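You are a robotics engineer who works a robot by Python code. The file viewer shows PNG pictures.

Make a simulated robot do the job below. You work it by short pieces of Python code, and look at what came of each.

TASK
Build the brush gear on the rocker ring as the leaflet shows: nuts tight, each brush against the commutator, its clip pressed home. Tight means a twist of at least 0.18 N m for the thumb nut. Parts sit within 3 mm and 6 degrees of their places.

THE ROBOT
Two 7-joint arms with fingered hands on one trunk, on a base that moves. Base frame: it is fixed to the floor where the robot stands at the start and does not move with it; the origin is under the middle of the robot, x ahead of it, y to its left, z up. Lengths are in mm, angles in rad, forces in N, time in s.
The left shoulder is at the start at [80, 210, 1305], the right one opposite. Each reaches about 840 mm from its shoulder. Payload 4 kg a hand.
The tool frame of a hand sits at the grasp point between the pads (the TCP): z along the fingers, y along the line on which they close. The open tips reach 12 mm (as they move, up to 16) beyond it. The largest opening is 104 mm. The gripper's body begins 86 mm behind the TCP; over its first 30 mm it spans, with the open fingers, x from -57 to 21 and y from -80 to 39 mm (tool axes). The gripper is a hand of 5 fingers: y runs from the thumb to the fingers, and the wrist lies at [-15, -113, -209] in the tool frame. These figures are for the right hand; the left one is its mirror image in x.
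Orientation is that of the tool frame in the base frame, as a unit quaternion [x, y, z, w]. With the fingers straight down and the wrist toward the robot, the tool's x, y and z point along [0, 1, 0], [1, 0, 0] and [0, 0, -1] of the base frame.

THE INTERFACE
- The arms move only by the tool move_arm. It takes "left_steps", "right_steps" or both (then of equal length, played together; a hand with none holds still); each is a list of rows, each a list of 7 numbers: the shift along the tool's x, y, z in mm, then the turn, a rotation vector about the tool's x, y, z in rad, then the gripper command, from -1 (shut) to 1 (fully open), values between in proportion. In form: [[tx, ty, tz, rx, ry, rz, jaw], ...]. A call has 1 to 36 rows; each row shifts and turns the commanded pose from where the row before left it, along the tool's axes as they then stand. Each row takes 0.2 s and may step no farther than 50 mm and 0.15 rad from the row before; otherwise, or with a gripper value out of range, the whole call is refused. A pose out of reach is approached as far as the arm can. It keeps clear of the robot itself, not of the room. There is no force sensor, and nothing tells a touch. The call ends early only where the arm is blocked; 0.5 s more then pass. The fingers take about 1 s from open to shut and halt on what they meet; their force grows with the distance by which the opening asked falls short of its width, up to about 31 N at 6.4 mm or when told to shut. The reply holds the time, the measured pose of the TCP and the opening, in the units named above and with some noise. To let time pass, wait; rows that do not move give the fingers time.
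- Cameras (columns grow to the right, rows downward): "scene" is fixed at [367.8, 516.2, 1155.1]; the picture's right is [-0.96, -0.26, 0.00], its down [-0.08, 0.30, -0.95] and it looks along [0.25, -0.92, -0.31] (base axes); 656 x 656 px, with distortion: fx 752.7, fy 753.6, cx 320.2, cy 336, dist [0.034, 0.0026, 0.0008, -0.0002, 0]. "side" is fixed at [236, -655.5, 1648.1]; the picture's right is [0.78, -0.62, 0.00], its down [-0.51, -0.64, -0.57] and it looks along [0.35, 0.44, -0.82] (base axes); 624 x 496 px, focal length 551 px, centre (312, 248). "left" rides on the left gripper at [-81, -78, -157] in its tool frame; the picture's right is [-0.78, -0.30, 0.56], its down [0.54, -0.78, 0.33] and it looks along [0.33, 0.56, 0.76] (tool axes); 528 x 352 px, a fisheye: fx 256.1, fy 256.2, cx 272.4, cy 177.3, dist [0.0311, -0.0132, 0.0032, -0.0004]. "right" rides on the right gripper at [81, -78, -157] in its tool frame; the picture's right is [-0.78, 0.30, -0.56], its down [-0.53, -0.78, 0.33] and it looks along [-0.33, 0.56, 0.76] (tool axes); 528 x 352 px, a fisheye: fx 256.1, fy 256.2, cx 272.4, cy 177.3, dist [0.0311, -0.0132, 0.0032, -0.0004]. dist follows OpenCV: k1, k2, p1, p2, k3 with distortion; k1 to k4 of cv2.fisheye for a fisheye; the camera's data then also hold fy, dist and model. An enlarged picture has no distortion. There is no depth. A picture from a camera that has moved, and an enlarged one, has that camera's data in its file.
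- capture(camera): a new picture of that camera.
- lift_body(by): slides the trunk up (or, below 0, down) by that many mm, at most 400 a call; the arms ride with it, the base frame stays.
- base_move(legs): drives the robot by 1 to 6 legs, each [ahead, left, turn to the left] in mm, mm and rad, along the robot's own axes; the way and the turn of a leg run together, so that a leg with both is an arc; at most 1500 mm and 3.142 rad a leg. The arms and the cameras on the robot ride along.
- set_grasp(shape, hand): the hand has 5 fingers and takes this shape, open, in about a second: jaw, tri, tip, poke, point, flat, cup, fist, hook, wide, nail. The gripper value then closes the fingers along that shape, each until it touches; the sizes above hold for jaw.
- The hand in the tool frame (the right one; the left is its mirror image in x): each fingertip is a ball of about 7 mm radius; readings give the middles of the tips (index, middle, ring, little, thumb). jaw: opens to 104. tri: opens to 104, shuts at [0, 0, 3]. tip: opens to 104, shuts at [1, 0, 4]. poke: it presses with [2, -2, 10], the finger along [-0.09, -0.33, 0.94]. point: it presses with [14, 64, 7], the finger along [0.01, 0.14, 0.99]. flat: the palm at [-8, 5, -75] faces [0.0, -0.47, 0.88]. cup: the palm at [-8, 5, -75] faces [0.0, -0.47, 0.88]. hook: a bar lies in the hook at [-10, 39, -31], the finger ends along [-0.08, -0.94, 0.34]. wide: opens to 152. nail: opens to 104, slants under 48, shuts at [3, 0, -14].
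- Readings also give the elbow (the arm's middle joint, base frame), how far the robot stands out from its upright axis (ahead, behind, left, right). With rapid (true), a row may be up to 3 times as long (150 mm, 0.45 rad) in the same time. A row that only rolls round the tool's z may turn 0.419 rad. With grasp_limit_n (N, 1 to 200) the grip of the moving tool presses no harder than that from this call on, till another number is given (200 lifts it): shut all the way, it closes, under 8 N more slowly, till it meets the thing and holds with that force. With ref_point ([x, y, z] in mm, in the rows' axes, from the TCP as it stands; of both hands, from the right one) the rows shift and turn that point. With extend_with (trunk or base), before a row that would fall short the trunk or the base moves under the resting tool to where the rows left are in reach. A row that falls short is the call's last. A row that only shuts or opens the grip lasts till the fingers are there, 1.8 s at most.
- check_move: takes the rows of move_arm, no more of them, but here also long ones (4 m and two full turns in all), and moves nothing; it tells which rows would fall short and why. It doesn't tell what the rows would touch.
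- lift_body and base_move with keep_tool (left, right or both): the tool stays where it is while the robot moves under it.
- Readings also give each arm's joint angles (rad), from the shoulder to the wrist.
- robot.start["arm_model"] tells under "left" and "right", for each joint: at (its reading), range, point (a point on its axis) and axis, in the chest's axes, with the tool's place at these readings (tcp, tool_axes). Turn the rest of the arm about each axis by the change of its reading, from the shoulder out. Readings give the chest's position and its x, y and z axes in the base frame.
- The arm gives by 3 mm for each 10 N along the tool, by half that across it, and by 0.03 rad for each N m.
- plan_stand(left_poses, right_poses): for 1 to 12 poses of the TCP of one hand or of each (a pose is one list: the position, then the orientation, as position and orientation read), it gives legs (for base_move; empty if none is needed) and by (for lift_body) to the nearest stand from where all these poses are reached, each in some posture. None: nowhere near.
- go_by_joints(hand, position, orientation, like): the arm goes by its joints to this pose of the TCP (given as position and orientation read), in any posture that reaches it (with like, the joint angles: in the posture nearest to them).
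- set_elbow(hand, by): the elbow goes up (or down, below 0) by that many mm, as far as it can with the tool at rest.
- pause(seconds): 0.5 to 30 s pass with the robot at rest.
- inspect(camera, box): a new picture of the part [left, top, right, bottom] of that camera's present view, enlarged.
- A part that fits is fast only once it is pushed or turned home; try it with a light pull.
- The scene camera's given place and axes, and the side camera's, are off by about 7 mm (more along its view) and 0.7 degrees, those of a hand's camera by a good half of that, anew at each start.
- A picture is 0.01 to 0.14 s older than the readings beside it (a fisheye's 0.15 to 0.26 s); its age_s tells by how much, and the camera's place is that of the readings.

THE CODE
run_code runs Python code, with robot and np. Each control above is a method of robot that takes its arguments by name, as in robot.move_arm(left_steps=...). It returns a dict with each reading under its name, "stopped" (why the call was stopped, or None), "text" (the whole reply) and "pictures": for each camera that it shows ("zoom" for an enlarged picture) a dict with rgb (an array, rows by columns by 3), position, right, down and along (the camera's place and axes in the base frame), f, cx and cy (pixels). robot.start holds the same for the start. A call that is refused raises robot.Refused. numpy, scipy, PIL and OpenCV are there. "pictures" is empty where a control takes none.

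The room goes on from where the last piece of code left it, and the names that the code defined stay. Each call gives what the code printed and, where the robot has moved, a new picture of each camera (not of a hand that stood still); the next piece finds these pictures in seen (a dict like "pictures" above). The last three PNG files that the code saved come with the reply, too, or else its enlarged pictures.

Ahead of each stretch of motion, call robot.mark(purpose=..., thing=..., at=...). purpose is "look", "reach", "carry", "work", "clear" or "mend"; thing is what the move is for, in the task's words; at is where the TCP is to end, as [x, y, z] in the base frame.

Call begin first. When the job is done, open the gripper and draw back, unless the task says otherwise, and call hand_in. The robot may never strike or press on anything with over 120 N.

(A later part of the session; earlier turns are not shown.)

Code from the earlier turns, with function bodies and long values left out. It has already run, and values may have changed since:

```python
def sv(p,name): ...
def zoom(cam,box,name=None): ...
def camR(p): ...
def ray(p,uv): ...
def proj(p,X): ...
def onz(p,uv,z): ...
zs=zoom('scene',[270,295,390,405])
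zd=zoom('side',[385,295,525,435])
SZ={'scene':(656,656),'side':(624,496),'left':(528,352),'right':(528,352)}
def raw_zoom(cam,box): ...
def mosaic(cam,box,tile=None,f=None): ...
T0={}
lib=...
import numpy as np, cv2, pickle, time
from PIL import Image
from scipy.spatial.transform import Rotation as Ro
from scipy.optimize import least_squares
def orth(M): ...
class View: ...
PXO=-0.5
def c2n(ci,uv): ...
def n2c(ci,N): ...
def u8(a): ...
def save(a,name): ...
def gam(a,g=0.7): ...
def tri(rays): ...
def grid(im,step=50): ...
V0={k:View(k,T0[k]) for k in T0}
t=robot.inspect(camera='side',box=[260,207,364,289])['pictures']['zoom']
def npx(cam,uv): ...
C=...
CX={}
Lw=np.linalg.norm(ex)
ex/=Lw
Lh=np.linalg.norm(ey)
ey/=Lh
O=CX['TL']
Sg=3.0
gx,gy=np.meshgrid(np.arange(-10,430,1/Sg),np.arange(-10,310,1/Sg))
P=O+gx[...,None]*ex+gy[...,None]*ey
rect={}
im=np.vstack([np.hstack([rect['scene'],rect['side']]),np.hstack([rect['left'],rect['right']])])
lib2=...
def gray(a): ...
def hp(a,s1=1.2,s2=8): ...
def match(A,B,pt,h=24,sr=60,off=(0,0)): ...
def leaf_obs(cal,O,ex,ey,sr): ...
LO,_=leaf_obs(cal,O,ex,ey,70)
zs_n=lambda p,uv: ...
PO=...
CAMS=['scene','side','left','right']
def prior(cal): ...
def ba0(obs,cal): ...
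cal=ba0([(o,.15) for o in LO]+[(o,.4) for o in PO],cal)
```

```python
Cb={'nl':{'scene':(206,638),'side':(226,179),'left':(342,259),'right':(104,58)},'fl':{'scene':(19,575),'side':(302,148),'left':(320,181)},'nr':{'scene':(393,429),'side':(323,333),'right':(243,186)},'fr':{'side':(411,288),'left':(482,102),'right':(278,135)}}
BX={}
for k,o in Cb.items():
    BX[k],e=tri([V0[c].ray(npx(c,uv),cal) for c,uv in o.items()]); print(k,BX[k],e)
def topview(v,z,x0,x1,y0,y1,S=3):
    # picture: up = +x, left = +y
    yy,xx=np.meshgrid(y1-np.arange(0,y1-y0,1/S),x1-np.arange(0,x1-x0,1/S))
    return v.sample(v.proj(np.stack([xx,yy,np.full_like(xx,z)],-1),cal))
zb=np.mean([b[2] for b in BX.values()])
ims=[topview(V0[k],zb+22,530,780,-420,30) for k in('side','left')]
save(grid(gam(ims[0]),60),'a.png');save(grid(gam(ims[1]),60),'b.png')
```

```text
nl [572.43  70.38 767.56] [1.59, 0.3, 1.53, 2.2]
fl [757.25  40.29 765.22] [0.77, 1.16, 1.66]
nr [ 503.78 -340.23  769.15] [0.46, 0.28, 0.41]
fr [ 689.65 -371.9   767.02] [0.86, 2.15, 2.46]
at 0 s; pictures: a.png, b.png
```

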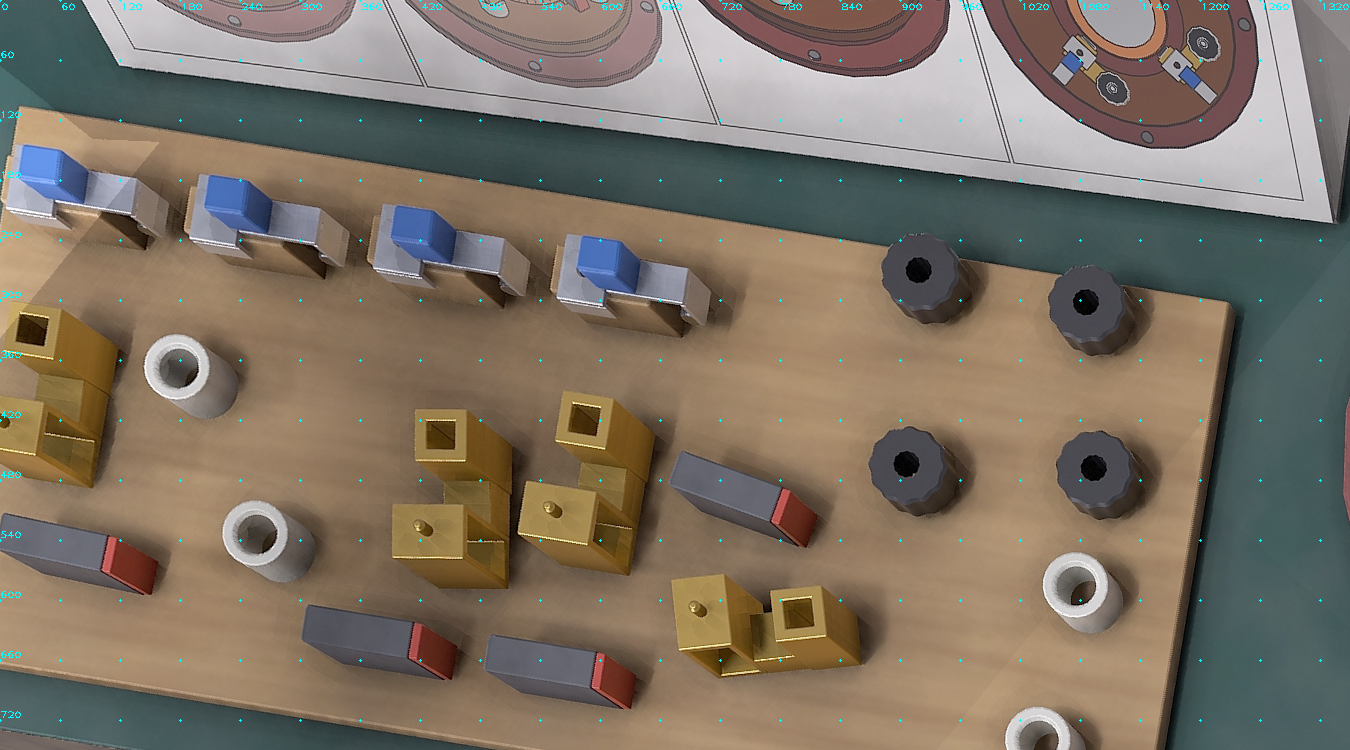

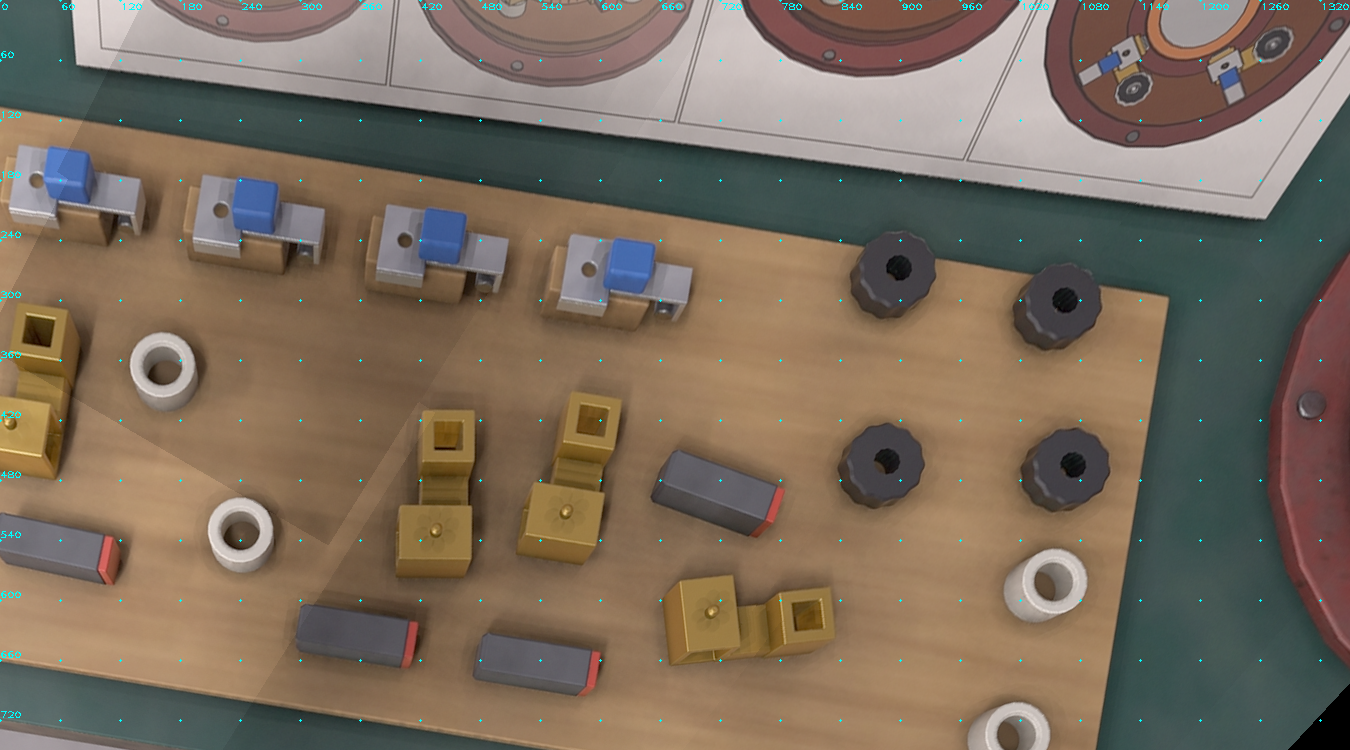

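```python
S=lambda cam,uv:V0[cam].ray(npx(cam,uv),cal)
zt=760
for uv in [(493,337),(300,556),(420,418)]: print('front edge scene',V0['scene'].onz(npx('scene',uv),zt,cal))
print('back corner',V0['scene'].onz(npx('scene',(280,307)),zt,cal))
for uv in [(408,495),(160,100)]: print('front edge side',V0['side'].onz(npx('side',uv),zt,cal))
print('base corner',tri([S('side',(148,362)),S('right',(47,226))]),tri([S('side',(188,420)),S('right',(97,262))]),tri([S('side',(72,351)),S('right',(0,235))]))
p=robot.capture(camera='side')['pictures']['side']; save(grid(cv2.resize(gam(p['rgb']),None,fx=2,fy=2),100),'a.png')
p=robot.start['pictures']['right']; save(grid(cv2.resize(gam(p['rgb']),None,fx=2,fy=2),100),'b.png')
p=robot.start['pictures']['scene']; save(grid(gam(p['rgb'],.5),100),'c.png')
```

```text
front edge scene [ 408.2  -799.56  760.  ]
front edge scene [537.58 -60.53 760.  ]
front edge scene [ 479.02 -404.49  760.  ]
back corner [ 828.72 -869.76  760.  ]
front edge side [ 436.49 -624.74  760.  ]
front edge side [591.87 388.54 760.  ]
base corner (array([240.41, 108.93, 193.98]), [0.69, 0.69]) (array([ 237.87, -128.79,  263.09]), [3.09, 3.09]) (array([100.83, 231.16, 259.28]), [8.12, 8.12])
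at 0 s; pictures: a.png, b.png, c.png
```

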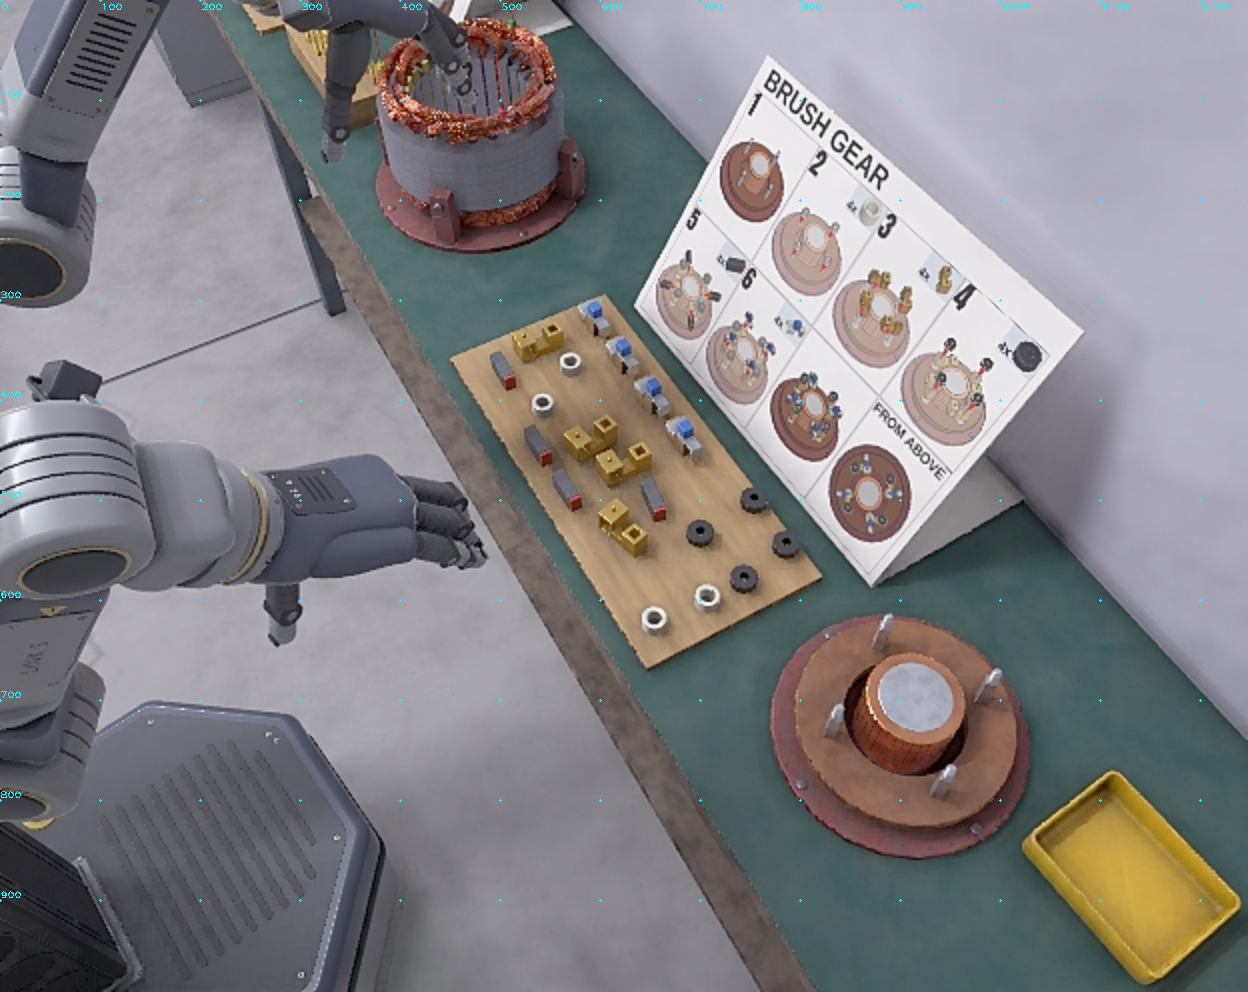

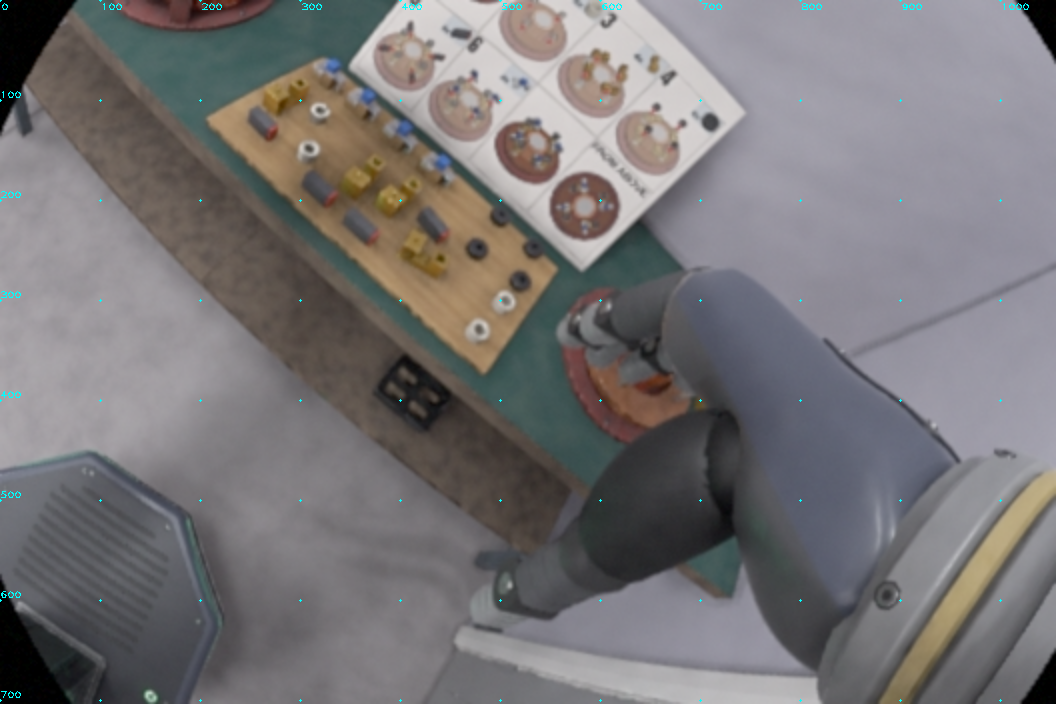

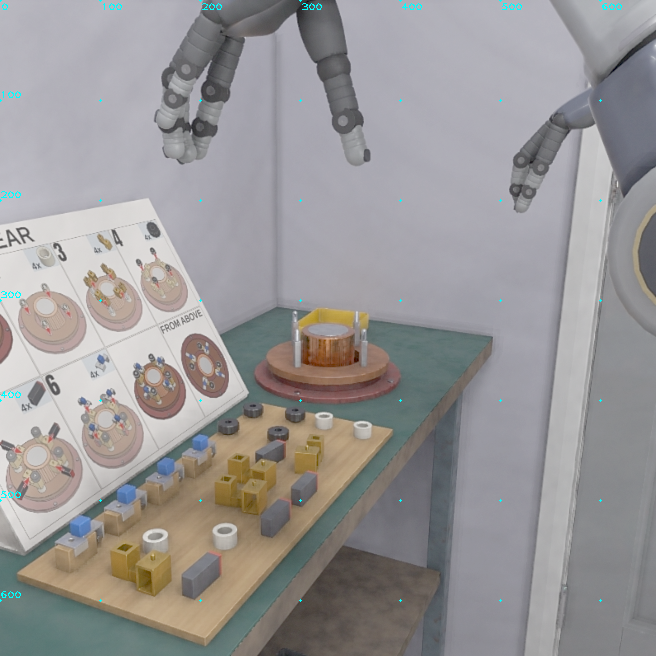

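```python
def look(v,X,half_mm,size=440,g=0.6,c=None):
    c=c or cal
    n=v.proj(X,c); p,R=v.pose(c); d=(R@(np.asarray(X)-p))[2]
    im,ci=v.crop(n,half_mm/d,size); return gam(im,g),ci
def multi(X,half,name,vs=None,size=440):
    vs=vs or [V0['scene'],V0['side'],V0['left']]
    return np.hstack([look(v,X,half,size)[0] for v in vs])
save(np.vstack([multi([712,-48,785],32,''),multi([690,-175,785],32,'')]),'a.png')
save(np.vstack([multi([625,-272,775],22,''),multi([585,-322,775],22,'')]),'b.png')
save(np.vstack([multi([665.5,-459.4,825],32,'',[V0['scene'],V0['side']],600),multi([576,-490.7,825],32,'',[V0['scene'],V0['side']],600)]),'c.png')
```

```text
at 0 s; pictures: a.png, b.png, c.png
```

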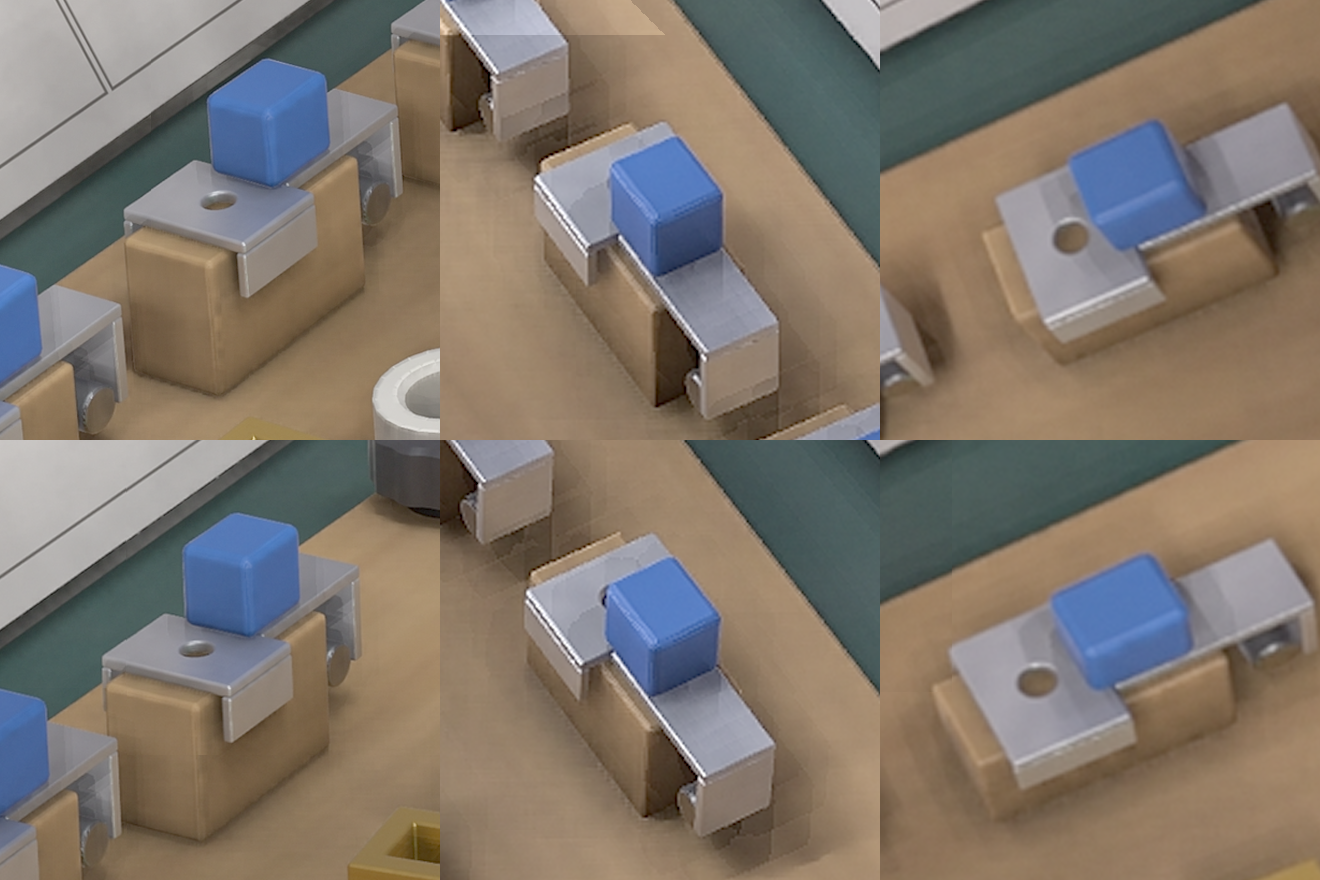

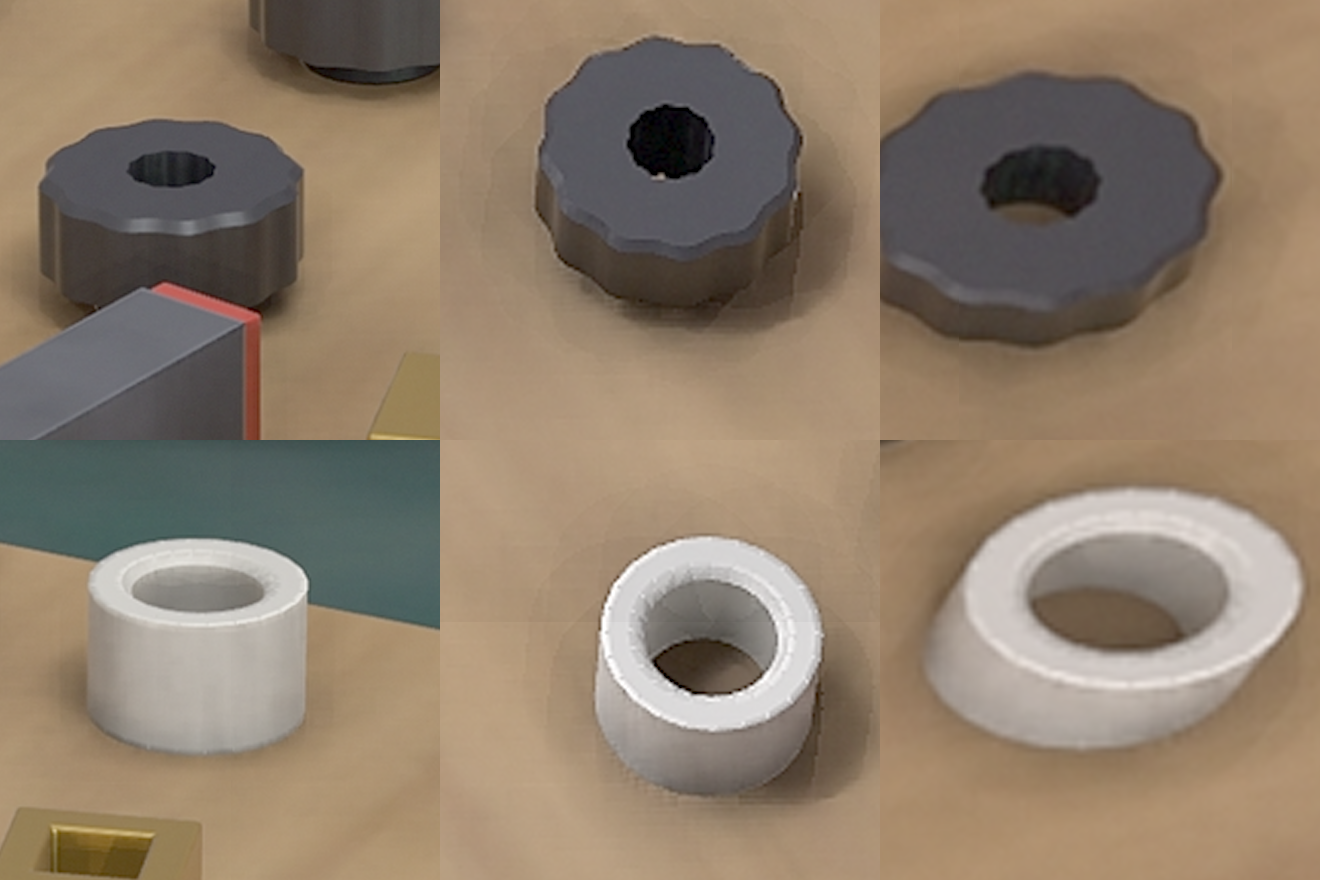

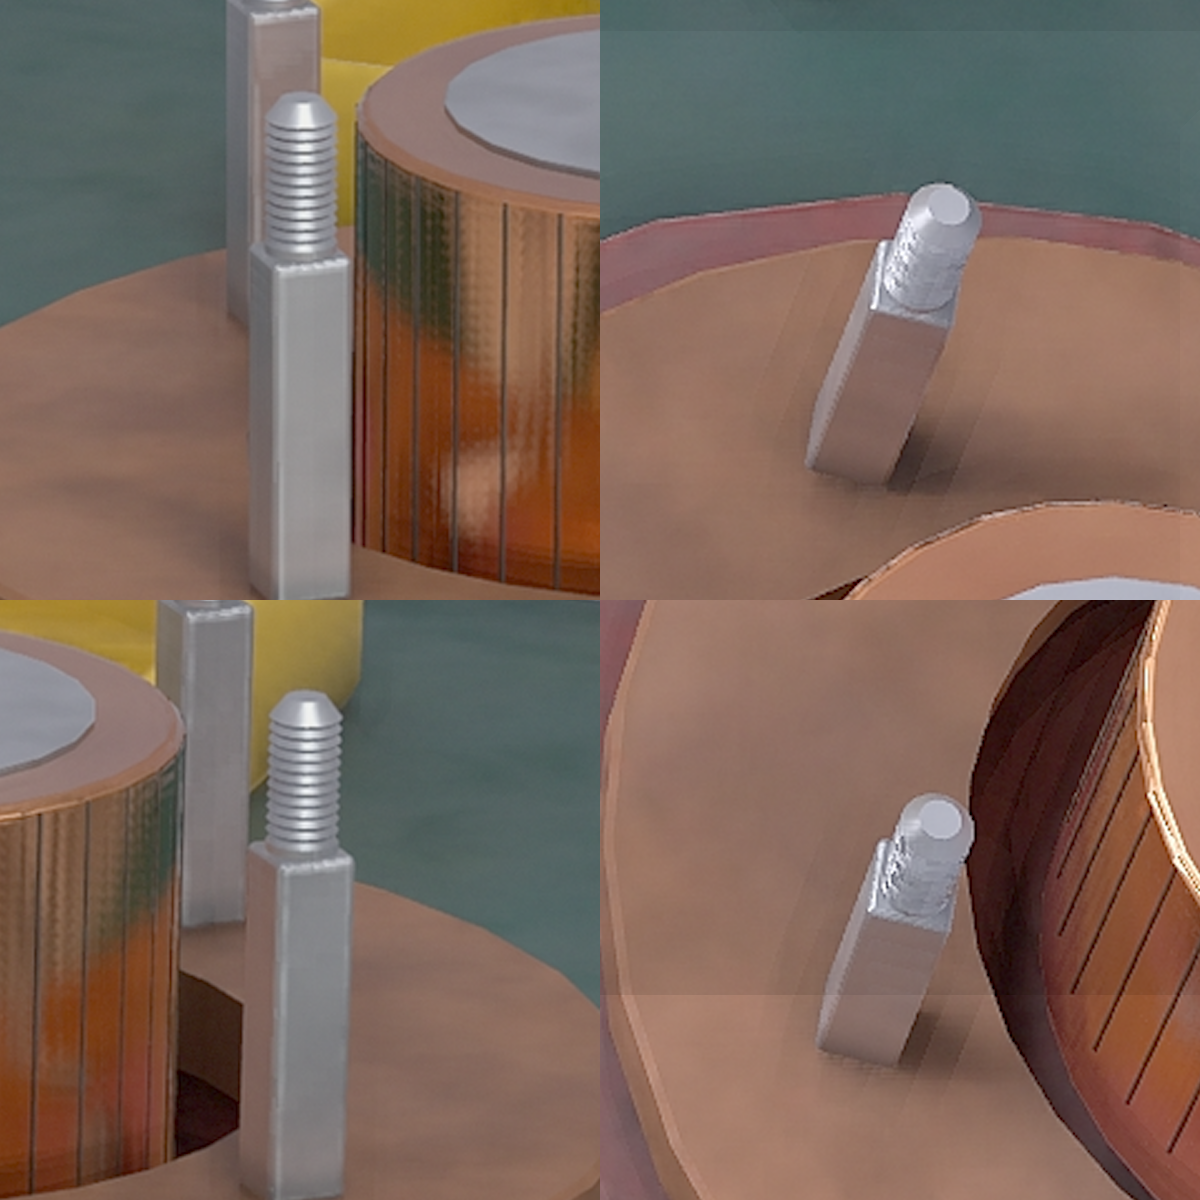

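```python
lib3='''
from scipy.ndimage import gaussian_filter1d
class M:
    def __init__(s): s.P=[];s.T=[];s.r=[];s.sol=[];s.tag=[];s.cur=''
    def add(s,P,T,r=0):
        P=np.asarray(P,float); s.P.append(P); s.T.append(np.broadcast_to(np.asarray(T,float),P.shape)); s.r.append(np.full(len(P),float(r))); s.tag+= [s.cur]*len(P)
    def line(s,a,b,n=5,r=0):
        a=np.array(a,float);b=np.array(b,float);t=np.linspace(.15,.85,n)[:,None]; s.add(a+(b-a)*t,(b-a)/np.linalg.norm(b-a),r)
    def poly(s,ps,n=5):
        for i in range(len(ps)): s.line(ps[i],ps[(i+1)%len(ps)],n)
    def box(s,x,y,z,n=5,bottom=True,edges=True):
        s.sol.append(('b',np.array([x[0],y[0],z[0]],float),np.array([x[1],y[1],z[1]],float)))
        if not edges: return
        q=[(x[0],y[0]),(x[1],y[0]),(x[1],y[1]),(x[0],y[1])]
        s.poly([(a,b,z[1]) for a,b in q],n)
        if bottom: s.poly([(a,b,z[0]) for a,b in q],n)
        for a,b in q: s.line((a,b,z[0]),(a,b,z[1]),n)
    def circ(s,c,r,n=24):
        a=np.arange(n)*2*np.pi/n; s.add(np.array(c,float)+r*np.stack([np.cos(a),np.sin(a),0*a],1),np.stack([-np.sin(a),np.cos(a),0*a],1))
    def cyl(s,c,r,z,n=24,top=True,bottom=True,ns=5):
        s.sol.append(('c',np.array(c,float),r,z))
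        if top: s.circ((c[0],c[1],z[1]),r,n)
        if bottom: s.circ((c[0],c[1],z[0]),r,n)
        if ns:
            for sg in(1,-1): s.line((c[0],c[1],z[0]),(c[0],c[1],z[1]),ns,sg*r)
    def done(s):
        s.P=np.vstack(s.P);s.T=np.vstack(s.T);s.r=np.concatenate(s.r);s.tag=np.array(s.tag); return s
def m_sleeve(d):
    m=M(); m.cyl((0,0),d['R'],(0,d['h']),36); m.circ((0,0,d['h']),d['ri']); return m.done()
def m_nut(d):
    m=M(); m.cyl((0,0),d['R'],(d['hb'],d['h']),48); m.circ((0,0,d['h']),d['ri'],24); m.cyl((0,0),d['rb'],(0,d['hb']),top=False,ns=0); return m.done()
def m_brush(d):
    m=M(); m.box((-d['L']/2,d['L']/2),(-d['w']/2,d['w']/2),(0,d['h']),7); return m.done()
def m_holder(d):
    m=M(); a=d['a']/2; m.cur='hub'; m.box((-a,a),(-a,a),(0,d['h'])); q=d['q']/2
    m.poly([(-q,-q,d['h']),(q,-q,d['h']),(q,q,d['h']),(-q,q,d['h'])],4)
    m.cur='box'; bx,by=d['bx'],d['by']; l=d['L']/2; w=d['w']/2
    m.box((bx-l,bx+l),(by-w,by+w),(0,d['H']))
    for x in(bx-l,bx+l): m.poly([(x,by-d['ow']/2,d['o0']),(x,by+d['ow']/2,d['o0']),(x,by+d['ow']/2,d['o1']),(x,by-d['ow']/2,d['o1'])],4)
    m.cur='web'; m.box((d['w0'],d['w1']),(by+w,-a),(0,d['wh']),edges=False)
    for x in(d['w0'],d['w1']): m.line((x,by+w,d['wh']),(x,-a,d['wh']),4)
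    m.cur='pin'; m.cyl((bx+d['px'],by),d['pr'],(d['H'],d['H']+d['ph']),top=False,bottom=False,ns=3)
    return m.done()
def m_clip(d):
    m=M(); t=d['t']; m.cur='plate'; l=d['pl']/2; w=d['pw']/2
    m.box((-l,l),(-w,w),(0,t),bottom=False,edges=False); m.poly([(-l,-w,t),(l,-w,t),(l,w,t),(-l,w,t)],5)
    m.circ((0,0,t),d['hr'],16)
    for sg in(1,-1):
        m.box((-l,l),sorted((sg*w,sg*(w-t))),(-d['fl'],0),edges=False)
        m.line((-l,sg*w,-d['fl']),(l,sg*w,-d['fl']))
        for x in(-l,l): m.line((x,sg*w,-d['fl']),(x,sg*w,t),3)
    m.cur='tail'; w=d['tw']/2; e=d['te']
    m.box((l,e),(-w,w),(0,t),edges=False); m.box((e-t,e),(-w,w),(-d['td'],t),edges=False)
    m.line((e,-w,t),(e,w,t)); m.line((e,-w,-d['td']),(e,w,-d['td']))
    for sg in(1,-1): m.line((d['cx']+d['cl']/2,sg*w,t),(e,sg*w,t),6); m.line((e,sg*w,-d['td']),(e,sg*w,t),6)
    m.cur='cube'; m.box((d['cx']-d['cl']/2,d['cx']+d['cl']/2),(-d['cw']/2,d['cw']/2),(t,t+d['ch']),bottom=False)
    return m.done()
def m_ring(d):
    m=M()
    for k in range(4):
        m.cur='post%d'%k
        R=Ro.from_rotvec([0,0,k*np.pi/2]).as_matrix(); c=(R@[d['px'],d['py'],0])[:2]; q=d['q']/2
        m.box((c[0]-q,c[0]+q),(c[1]-q,c[1]+q),(0,d['hs']),7)
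        m.cur='thr%d'%k
        m.cyl(c,d['rt'],(d['hs'],d['ht']-2.5),top=False,bottom=False,ns=7); m.circ((c[0],c[1],d['ht']),d['r0'],12)
    m.cur='com'; m.cyl((0,0),d['Rc'],(-5,d['hc']),72,bottom=False,ns=9); m.circ((0,0,d['hc']+d['hg']),d['Rg'],72)
    m.cur='ring'; m.circ((0,0,0),d['Ro'],96); m.circ((0,0,0),d['Ri'],72)
    return m.done()
MOD=dict(sleeve=m_sleeve,nut=m_nut,brush=m_brush,holder=m_holder,clip=m_clip,ring=m_ring)
def Tm(p,R):
    T=np.eye(4);T[:3,:3]=R;T[:3,3]=p;return T
def Tv(v): return Tm(v[:3],Ro.from_rotvec(v[3:6]).as_matrix())
def Tyaw(x,y,z,deg): return Tm([x,y,z],Ro.from_rotvec([0,0,np.radians(deg)]).as_matrix())
def ap(T,P): return np.asarray(P,float)@T[:3,:3].T+T[:3,3]
inv=np.linalg.inv
def ypr(T): return Ro.from_matrix(T[:3,:3]).as_euler('ZYX',degrees=True)
def pts(m,T,campos):
    P=ap(T,m.P); Tn=m.T@T[:3,:3].T
    k=m.r!=0
    if k.any():
        c=np.cross(Tn[k],P[k]-campos); c/=np.linalg.norm(c,axis=1)[:,None]; P[k]+=c*m.r[k][:,None]
    return P,Tn
def hidden(P,campos,sols,eps=0.25):
    hid=np.zeros(len(P),bool)
    for T,sl in sols:
        Ti=inv(T); p=ap(Ti,P); D=ap(Ti,campos)-p; D/=np.linalg.norm(D,axis=1)[:,None]; D[np.abs(D)<1e-9]=1e-9
        for s in sl:
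            if s[0]=='b':
                a=(s[1]+eps-p)/D;b=(s[2]-eps-p)/D; t0=np.minimum(a,b).max(1);t1=np.maximum(a,b).min(1); hid|=(t1>np.maximum(t0,0))
            elif s[0]=='c':
                q=p[:,:2]-s[1];A=(D[:,:2]**2).sum(1);B=(q*D[:,:2]).sum(1);C=(q*q).sum(1)-(s[2]-eps)**2;dd=B*B-A*C;sq=np.sqrt(dd.clip(0))
                a=(s[3][0]+eps-p[:,2])/D[:,2];b=(s[3][1]-eps-p[:,2])/D[:,2]
                t0=np.maximum((-B-sq)/A,np.minimum(a,b));t1=np.minimum((-B+sq)/A,np.maximum(a,b)); hid|=(dd>0)&(t1>np.maximum(t0,0))
            elif s[0]=='s':
                q=s[1]-p;t=(q*D).sum(1); hid|=(t>0)&((q*q).sum(1)-t*t<s[2]**2)
    return hid
def edges(v,m,T,cal,rng,sols=None,sel=None,thr=12):
    cp,R=v.pose(cal); P,Tn=pts(m,T,cp)
    ok=~hidden(P,cp,[(T,m.sol)]+(sols or []))
    if sel is not None: ok&=sel
    idx=np.where(ok)[0]
    if len(idx)==0: return None
    P=P[idx];Tn=Tn[idx]; n0=v.proj(P,cal); t=v.proj(P+Tn*.1,cal)-n0; t/=np.linalg.norm(t,axis=1)[:,None]; nr=np.stack([-t[:,1],t[:,0]],1)
    dep=np.linalg.norm(P-cp,axis=1); sc=np.linalg.norm(v.proj(P+.1*np.cross(Tn,(P-cp)/dep[:,None])/np.linalg.norm(np.cross(Tn,(P-cp)/dep[:,None]),axis=1)[:,None],cal)-n0,axis=1)/.1
    st=0.05; a=np.arange(-rng-.6,rng+.6+1e-6,st); acc=0; val=True
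    for w in(-.6,-.3,0,.3,.6):
        N=n0[:,None]+(a[None,:,None]*nr[:,None]+w*t[:,None])*sc[:,None,None]; acc=acc+gam(v.sample(N),.6)/5; val=val&v.valid.all(1)
    g=np.linalg.norm(gaussian_filter1d(acc,0.13/st,axis=1,order=1),axis=2)/st
    pk=np.zeros_like(g,bool); pk[:,1:-1]=(g[:,1:-1]>g[:,:-2])&(g[:,1:-1]>=g[:,2:]); pk[:,np.abs(a)>rng]=False
    s=np.where(pk,np.sqrt(g)*np.exp(-.5*(a/(rng*.8))**2),0); j=s.argmax(1); ii=np.arange(len(j)); gs=g[ii,j]
    k=(s[ii,j]>0)&(gs>thr)&val
    tg=n0+a[j][:,None]*nr*sc[:,None]
    return dict(idx=idx[k],tg=tg[k],nr=nr[k],sc=sc[k],w=np.clip(gs[k]/60,.3,1),v=v)
def eres(e,m,T,cal):
    v=e['v']; P,_=pts(m,T,v.pose(cal)[0]); return ((v.proj(P[e['idx']],cal)-e['tg'])*e['nr']).sum(1)/e['sc']*e['w']
def draw(v,objs,X,half,size=440,c=None,g=.6,sols=None):
    c=c or cal
    im,ci=look(v,X,half,size,g,c); im=u8(im).copy(); cp=v.pose(c)[0]
    al=[(T,m.sol) for m,T in objs]+(sols or [])
    for m,T in objs:
        P,Tn=pts(m,T,cp); k=~hidden(P,cp,al)
        A=n2c(ci,v.proj(P[k]-Tn[k]*.45,c));B=n2c(ci,v.proj(P[k]+Tn[k]*.45,c))
        for a,b in zip(A,B):
            if np.abs(a).max()<5000: cv2.line(im,tuple((a*16).astype(int).tolist()),tuple((b*16).astype(int).tolist()),(0,255,60),1,cv2.LINE_AA,4)
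    return im
def look(v,X,half_mm,size=440,g=0.6,c=None):
    c=c or cal
    n=v.proj(X,c); p,R=v.pose(c); d=(R@(np.asarray(X)-p))[2]
    im,ci=v.crop(n,half_mm/d,size); return gam(im,g),ci
'''
open('lib.py','a').write(lib3); exec(lib3)
DIM=dict(sleeve=dict(R=11,h=14,ri=7.7),nut=dict(R=12.8,h=14,hb=4,ri=4.3,rb=9),brush=dict(L=37,w=10.5,h=19),
 holder=dict(a=17,h=24,q=9.8,bx=-3.5,by=-30,L=23,w=17,H=23,ow=12,o0=2,o1=21,w0=-8,w1=7,wh=9,px=0,pr=2,ph=4),
 clip=dict(t=1.5,pl=16,pw=21,hr=2.6,fl=5,tw=12,te=34,td=17,cx=11,cl=12,cw=12,ch=12),
 ring=dict(px=59.7,py=30,q=8.5,hs=37,ht=55,rt=3.8,r0=2,Rc=38,hc=39,hg=.5,Rg=28.5,Ro=90,Ri=50))
# first guesses from the two top views
def two(a,b):
    X=lambda q:np.array([780-q[1]/3,30-q[0]/3,zb+22]); return tri([V0['side'].ray(V0['side'].proj(X(a),cal),cal),V0['left'].ray(V0['left'].proj(X(b),cal),cal)])
G={'s1':((177,366),(163,365)),'s2':((254,533),(241,530)),'s3':((1075,585),(1053,581)),'s4':((1038,740),(1016,734)),
 'n1':((918,270),(899,267)),'n2':((1085,302),(1065,300)),'n3':((906,464),(887,460)),'n4':((1093,468),(1073,465)),
 'h1':((31,328),(38,329)),'h2':((440,434),(448,435)),'h3':((585,418),(593,420)),'h4':((798,612),(807,614)),
 'b1':((55,540),(53,539)),'b2':((362,630),(360,628)),'b3':((545,659),(543,658)),'b4':((730,486),(728,484)),
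 'c1':((40,165),(70,167)),'c2':((226,195),(256,198)),'c3':((412,225),(445,228)),'c4':((600,256),(633,258))}
GX={k:two(*v) for k,v in G.items()}
for k in GX: print(k,GX[k])
```

```text
s1 (array([661.49, -23.56, 781.71]), [0.2, 0.2])
s2 (array([605.22, -49.98, 782.5 ]), [0.0, 0.0])
s3 (array([ 588.39, -325.15,  780.9 ]), [0.02, 0.02])
s4 (array([ 536.42, -312.65,  780.73]), [0.11, 0.11])
n1 (array([ 694.26, -272.61,  781.62]), [0.2, 0.2])
n2 (array([ 683.26, -328.81,  781.69]), [0.02, 0.02])
n3 (array([ 629.  , -268.57,  781.57]), [0.16, 0.16])
n4 (array([ 627.42, -331.51,  781.71]), [0.01, 0.01])
h1 (array([668.68,  16.58, 793.19]), [0.01, 0.01])
h2 (array([ 633.66, -119.  ,  792.97]), [0.06, 0.06])
h3 (array([ 638.86, -167.03,  792.79]), [0.11, 0.11])
h4 (array([ 574.53, -237.79,  792.91]), [0.01, 0.01])
b1 (array([600.57,  12.56, 788.07]), [0.08, 0.08])
b2 (array([570.67, -89.97, 788.14]), [0.23, 0.23])
b3 (array([ 560.77, -151.12,  788.29]), [0.08, 0.08])
b4 (array([ 618.69, -212.86,  788.32]), [0.26, 0.26])
c1 (array([715.67,   3.9 , 805.67]), [0.03, 0.03])
c2 (array([706.51, -55.98, 804.28]), [0.09, 0.09])
c3 (array([ 696.64, -117.03,  804.5 ]), [0.02, 0.02])
c4 (array([ 687.27, -177.96,  803.41]), [0.15, 0.15])
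at 0 s; pictures: none, as the robot has not moved
```

```python
zb=767.8
KIND={'s':'sleeve','n':'nut','h':'holder','b':'brush','c':'clip','r':'ring'}
POSE={}
yaw0=dict(h1=-100,h2=-91,h3=-98,h4=-174,b1=-102,b2=-98.5,b3=-99,b4=-109,c1=-99,c2=-99,c3=-99,c4=-99)
for k in GX:
    X=GX[k][0]; POSE[k]=np.array([X[0],X[1],zb,yaw0.get(k,0)],float)
for k in('c1','c2','c3','c4'):
    a=np.radians(-99); POSE[k][:2]-=11*np.array([np.cos(a),np.sin(a)]); POSE[k][2]=790.5
POSE['r']=np.array([636.4,-519.6,793,37.6])
DIM['holder'].update(h=25,H=24.5,o1=22.5); DIM['brush']['h']=20
def obj(k): return MOD[KIND[k[0]]](DIM[KIND[k[0]]]),Tyaw(*POSE[k])
def show(k,half,dz,vs=None,size=440,off=(0,0)):
    m,T=obj(k); X=ap(T,[off[0],off[1],dz]); return np.hstack([draw(v,[(m,T)],X,half,size) for v in (vs or [V0['scene'],V0['side'],V0['left']])])
save(np.vstack([show('h2',32,12,off=(0,-15)),show('c3',30,-2,off=(12,0))]),'a.png')
save(np.vstack([show('b2',25,10),show('n2',20,7)]),'b.png')
save(show('r',100,20,[V0['scene'],V0['side']],700),'c.png')
```

```text
at 0 s; pictures: a.png, b.png, c.png
```

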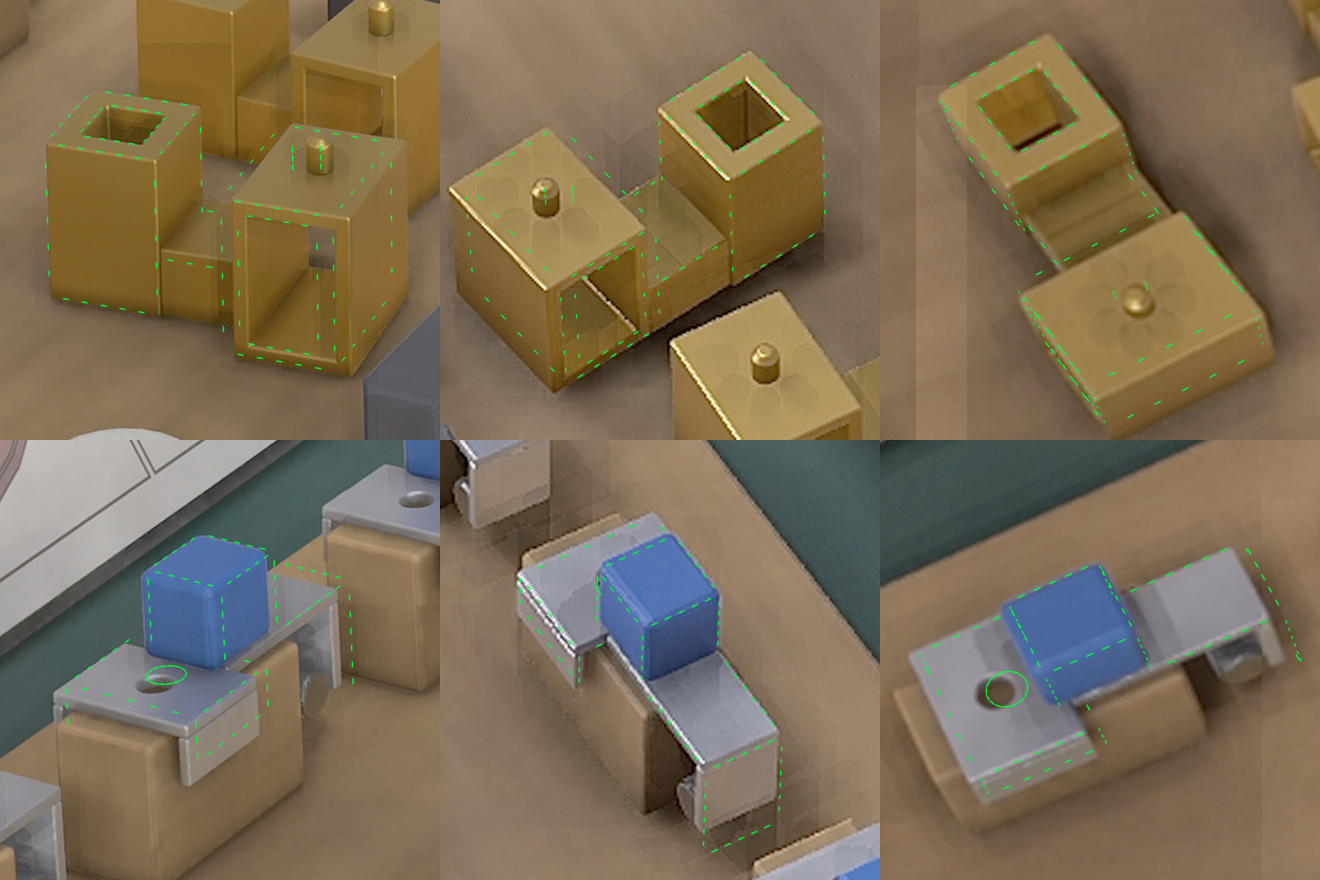

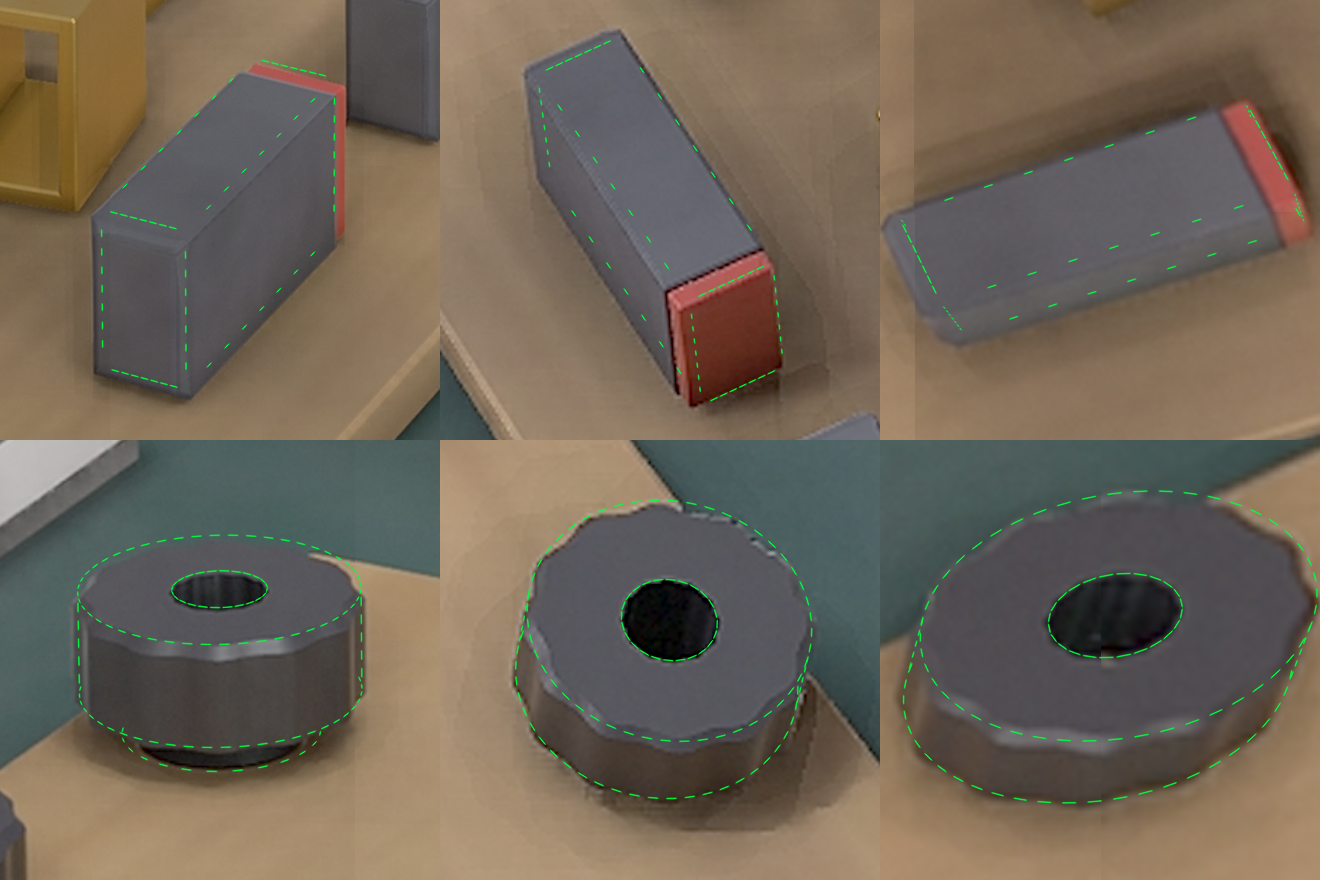

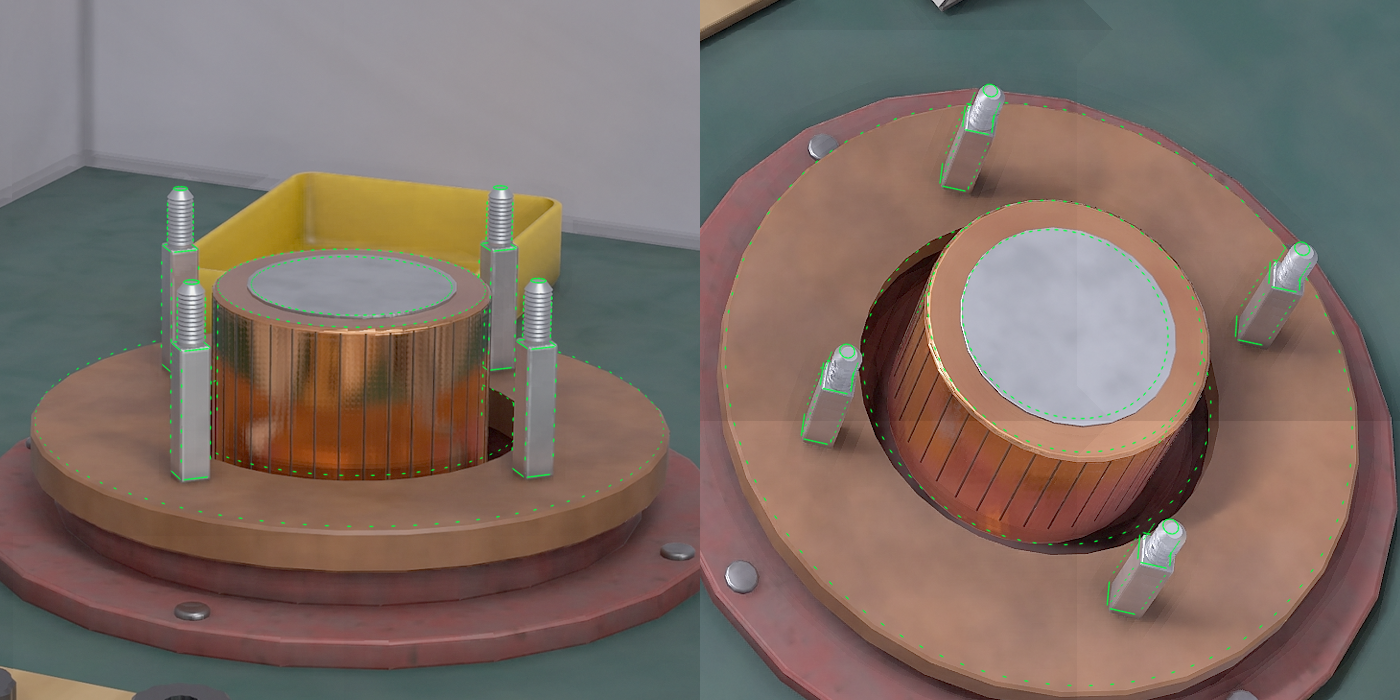

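```python
lib4='''
def solve(par,blocks,free,iters=4,step=None,verbose=False):
    # par: dict name->array; blocks: (fn(par),names,robust scale or None)
    off={};n=0
    for k in free: off[k]=n;n+=len(par[k])
    for it in range(iters):
        H=np.zeros((n,n));g=np.zeros(n);cost=0
        for fn,names,rs in blocks:
            names=[k for k in names if k in off]
            if not names: continue
            r=fn(par)
            if len(r)==0: continue
            w=np.ones(len(r)) if rs is None else 1/(1+(r/rs)**2)
            J=[];ix=[]
            for k in names:
                for i in range(len(par[k])):
                    o=par[k][i];par[k][i]=o+1e-5;J.append((fn(par)-r)/1e-5);par[k][i]=o;ix.append(off[k]+i)
            J=np.array(J).T;H[np.ix_(ix,ix)]+=J.T@(J*w[:,None]);g[ix]+=J.T@(w*r);cost+=(w*r*r).sum()
        d=-np.linalg.solve(H+1e-6*np.eye(n),g)
        for k in free: par[k]+=d[off[k]:off[k]+len(par[k])]
        if verbose: print(it,cost)
    C=np.linalg.inv(H+1e-6*np.eye(n)); sd=np.sqrt(np.diag(C))
    return {k:sd[off[k]:off[k]+len(par[k])] for k in free}
_mc={}
def model(kind,vec=None):
    if vec is None: vec=list(DIM[kind].values())
    key=(kind,tuple(vec))
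    if key not in _mc:
        if len(_mc)>600: _mc.clear()
        _mc[key]=MOD[kind](dict(zip(DIM[kind].keys(),vec)))
    return _mc[key]
'''
open('lib.py','a').write(lib4); exec(lib4)
DIM['holder'].update(by=-32,w=17,L=24,bx=-4,wh=10,ph=5,H=25,o1=22.8)
DIM['brush'].update(L=38,w=12,h=20)
DIM['clip'].update(te=33.5,td=15,cx=11.5,fl=6)
DIM['ring'].update(Rc=39,Rg=29.3,Ri=51.5,hc=39.5,hg=.3,hs=37.5,ht=55.5); POSE['r'][2]=792.2
DIM['nut'].update(R=12.6,rb=8)
for k in('c1','c2','c3','c4'): POSE[k][1]+=1; POSE[k][2]-=.3
for k in('b1','b2','b3','b4'): POSE[k][0]-=.7; POSE[k][1]+=.5
par={k:cal[k] for k in CAMS}; cal=par
for k in POSE: par[k]=POSE[k]
for k in DIM: par[k]=np.array(list(DIM[k].values()),float)
D0={k:par[k].copy() for k in DIM}
def mk_edge_block(e,k,sig=.25):
    kind=KIND[k[0]]
    return (lambda p:eres(e,model(kind,p[kind]),Tyaw(*p[k]),p)/sig,[k,kind,e['v'].cam],1.0)
def allsol(skip=None): return [(Tyaw(*par[k]),model(KIND[k[0]],par[KIND[k[0]]]).sol) for k in POSE if k!=skip]
def edge_blocks(rng,views,keys):
    B=[]
    for k in keys:
        so=allsol(k)
        for v in views:
            if k=='r' and v in(V0['left'],V0['right']): continue
            e=edges(v,model(KIND[k[0]],par[KIND[k[0]]]),Tyaw(*par[k]),par,rng,so)
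            if e is not None and len(e['idx'])>4: B.append(mk_edge_block(e,k,max(.25,rng/3)))
    return B
pri=[(lambda p,k=k:(p[k]-D0[k])/1.0,[k],None) for k in DIM]+[(lambda p,k=k:np.array([(p[k][2]-zb)/.3]),[k],None) for k in POSE if k[0] in 'snhb']+[(lambda p,k=k:np.array([p[k][3]]),[k],None) for k in POSE if k[0] in 'sn']
t0=time.time()
for rng in(1.5,1.0,.7):
    B=edge_blocks(rng,[V0['scene'],V0['side'],V0['left']],list(POSE))
    solve(par,B+pri,list(POSE)+list(DIM),3); print(time.time()-t0)
for k in DIM:
    DIM[k]=dict(zip(DIM[k],par[k].tolist())); print(k,{a:round(b,2) for a,b in DIM[k].items()})
for k in POSE: print(k,par[k])
save(np.vstack([show('h2',32,12,off=(0,-15)),show('c3',30,-2,off=(12,0)),show('b2',25,10)]),'a.png')
```

```text
3.782870292663574
7.076192378997803
10.305596351623535
sleeve {'R': 10.97, 'h': 13.63, 'ri': 7.0}
nut {'R': 12.94, 'h': 13.6, 'hb': 3.8, 'ri': 4.26, 'rb': 8.12}
brush {'L': 39.05, 'w': 11.87, 'h': 19.67}
holder {'a': 17.11, 'h': 25.13, 'q': 9.48, 'bx': -4.03, 'by': -31.92, 'L': 23.75, 'w': 17.8, 'H': 25.17, 'ow': 13.35, 'o0': 1.99, 'o1': 23.12, 'w0': -8.0, 'w1': 7.9, 'wh': 10.56, 'px': 0.02, 'pr': 1.96, 'ph': 5.0}
clip {'t': 1.31, 'pl': 15.76, 'pw': 21.68, 'hr': 2.44, 'fl': 7.33, 'tw': 12.08, 'te': 33.93, 'td': 13.48, 'cx': 11.91, 'cl': 13.0, 'cw': 11.53, 'ch': 12.41}
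ring {'px': 59.44, 'py': 31.0, 'q': 8.62, 'hs': 38.19, 'ht': 55.61, 'rt': 3.81, 'r0': 2.16, 'Rc': 38.89, 'hc': 39.72, 'hg': 0.87, 'Rg': 29.79, 'Ro': 90.67, 'Ri': 51.74}
s1 [661.81 -23.09 767.64  -0.  ]
s2 [605.82 -49.44 767.7    0.  ]
s3 [ 588.33 -325.37  767.94   -0.  ]
s4 [ 536.36 -312.76  768.03   -0.  ]
n1 [ 694.17 -272.53  767.6     0.  ]
n2 [ 683.4  -328.83  767.68    0.  ]
n3 [ 628.91 -268.49  767.6     0.  ]
n4 [ 627.54 -331.53  767.76    0.  ]
h1 [668.42  16.74 767.42 -99.27]
h2 [ 633.47 -119.02  767.63  -90.54]
h3 [ 638.56 -166.7   767.62  -99.32]
h4 [ 574.21 -237.74  767.75 -173.85]
b1 [ 600.03   13.27  767.3  -102.06]
b2 [570.12 -89.09 767.66 -99.26]
b3 [ 560.22 -150.13  767.6   -99.12]
b4 [ 618.49 -211.7   767.66 -109.89]
c1 [718.97  17.44 789.93 -99.4 ]
c2 [709.12 -43.56 789.76 -99.08]
c3 [ 699.19 -104.66  789.85  -99.26]
c4 [ 689.33 -165.75  789.8   -99.28]
r [ 636.56 -520.61  791.83   36.69]
at 0 s; pictures: a.png
```

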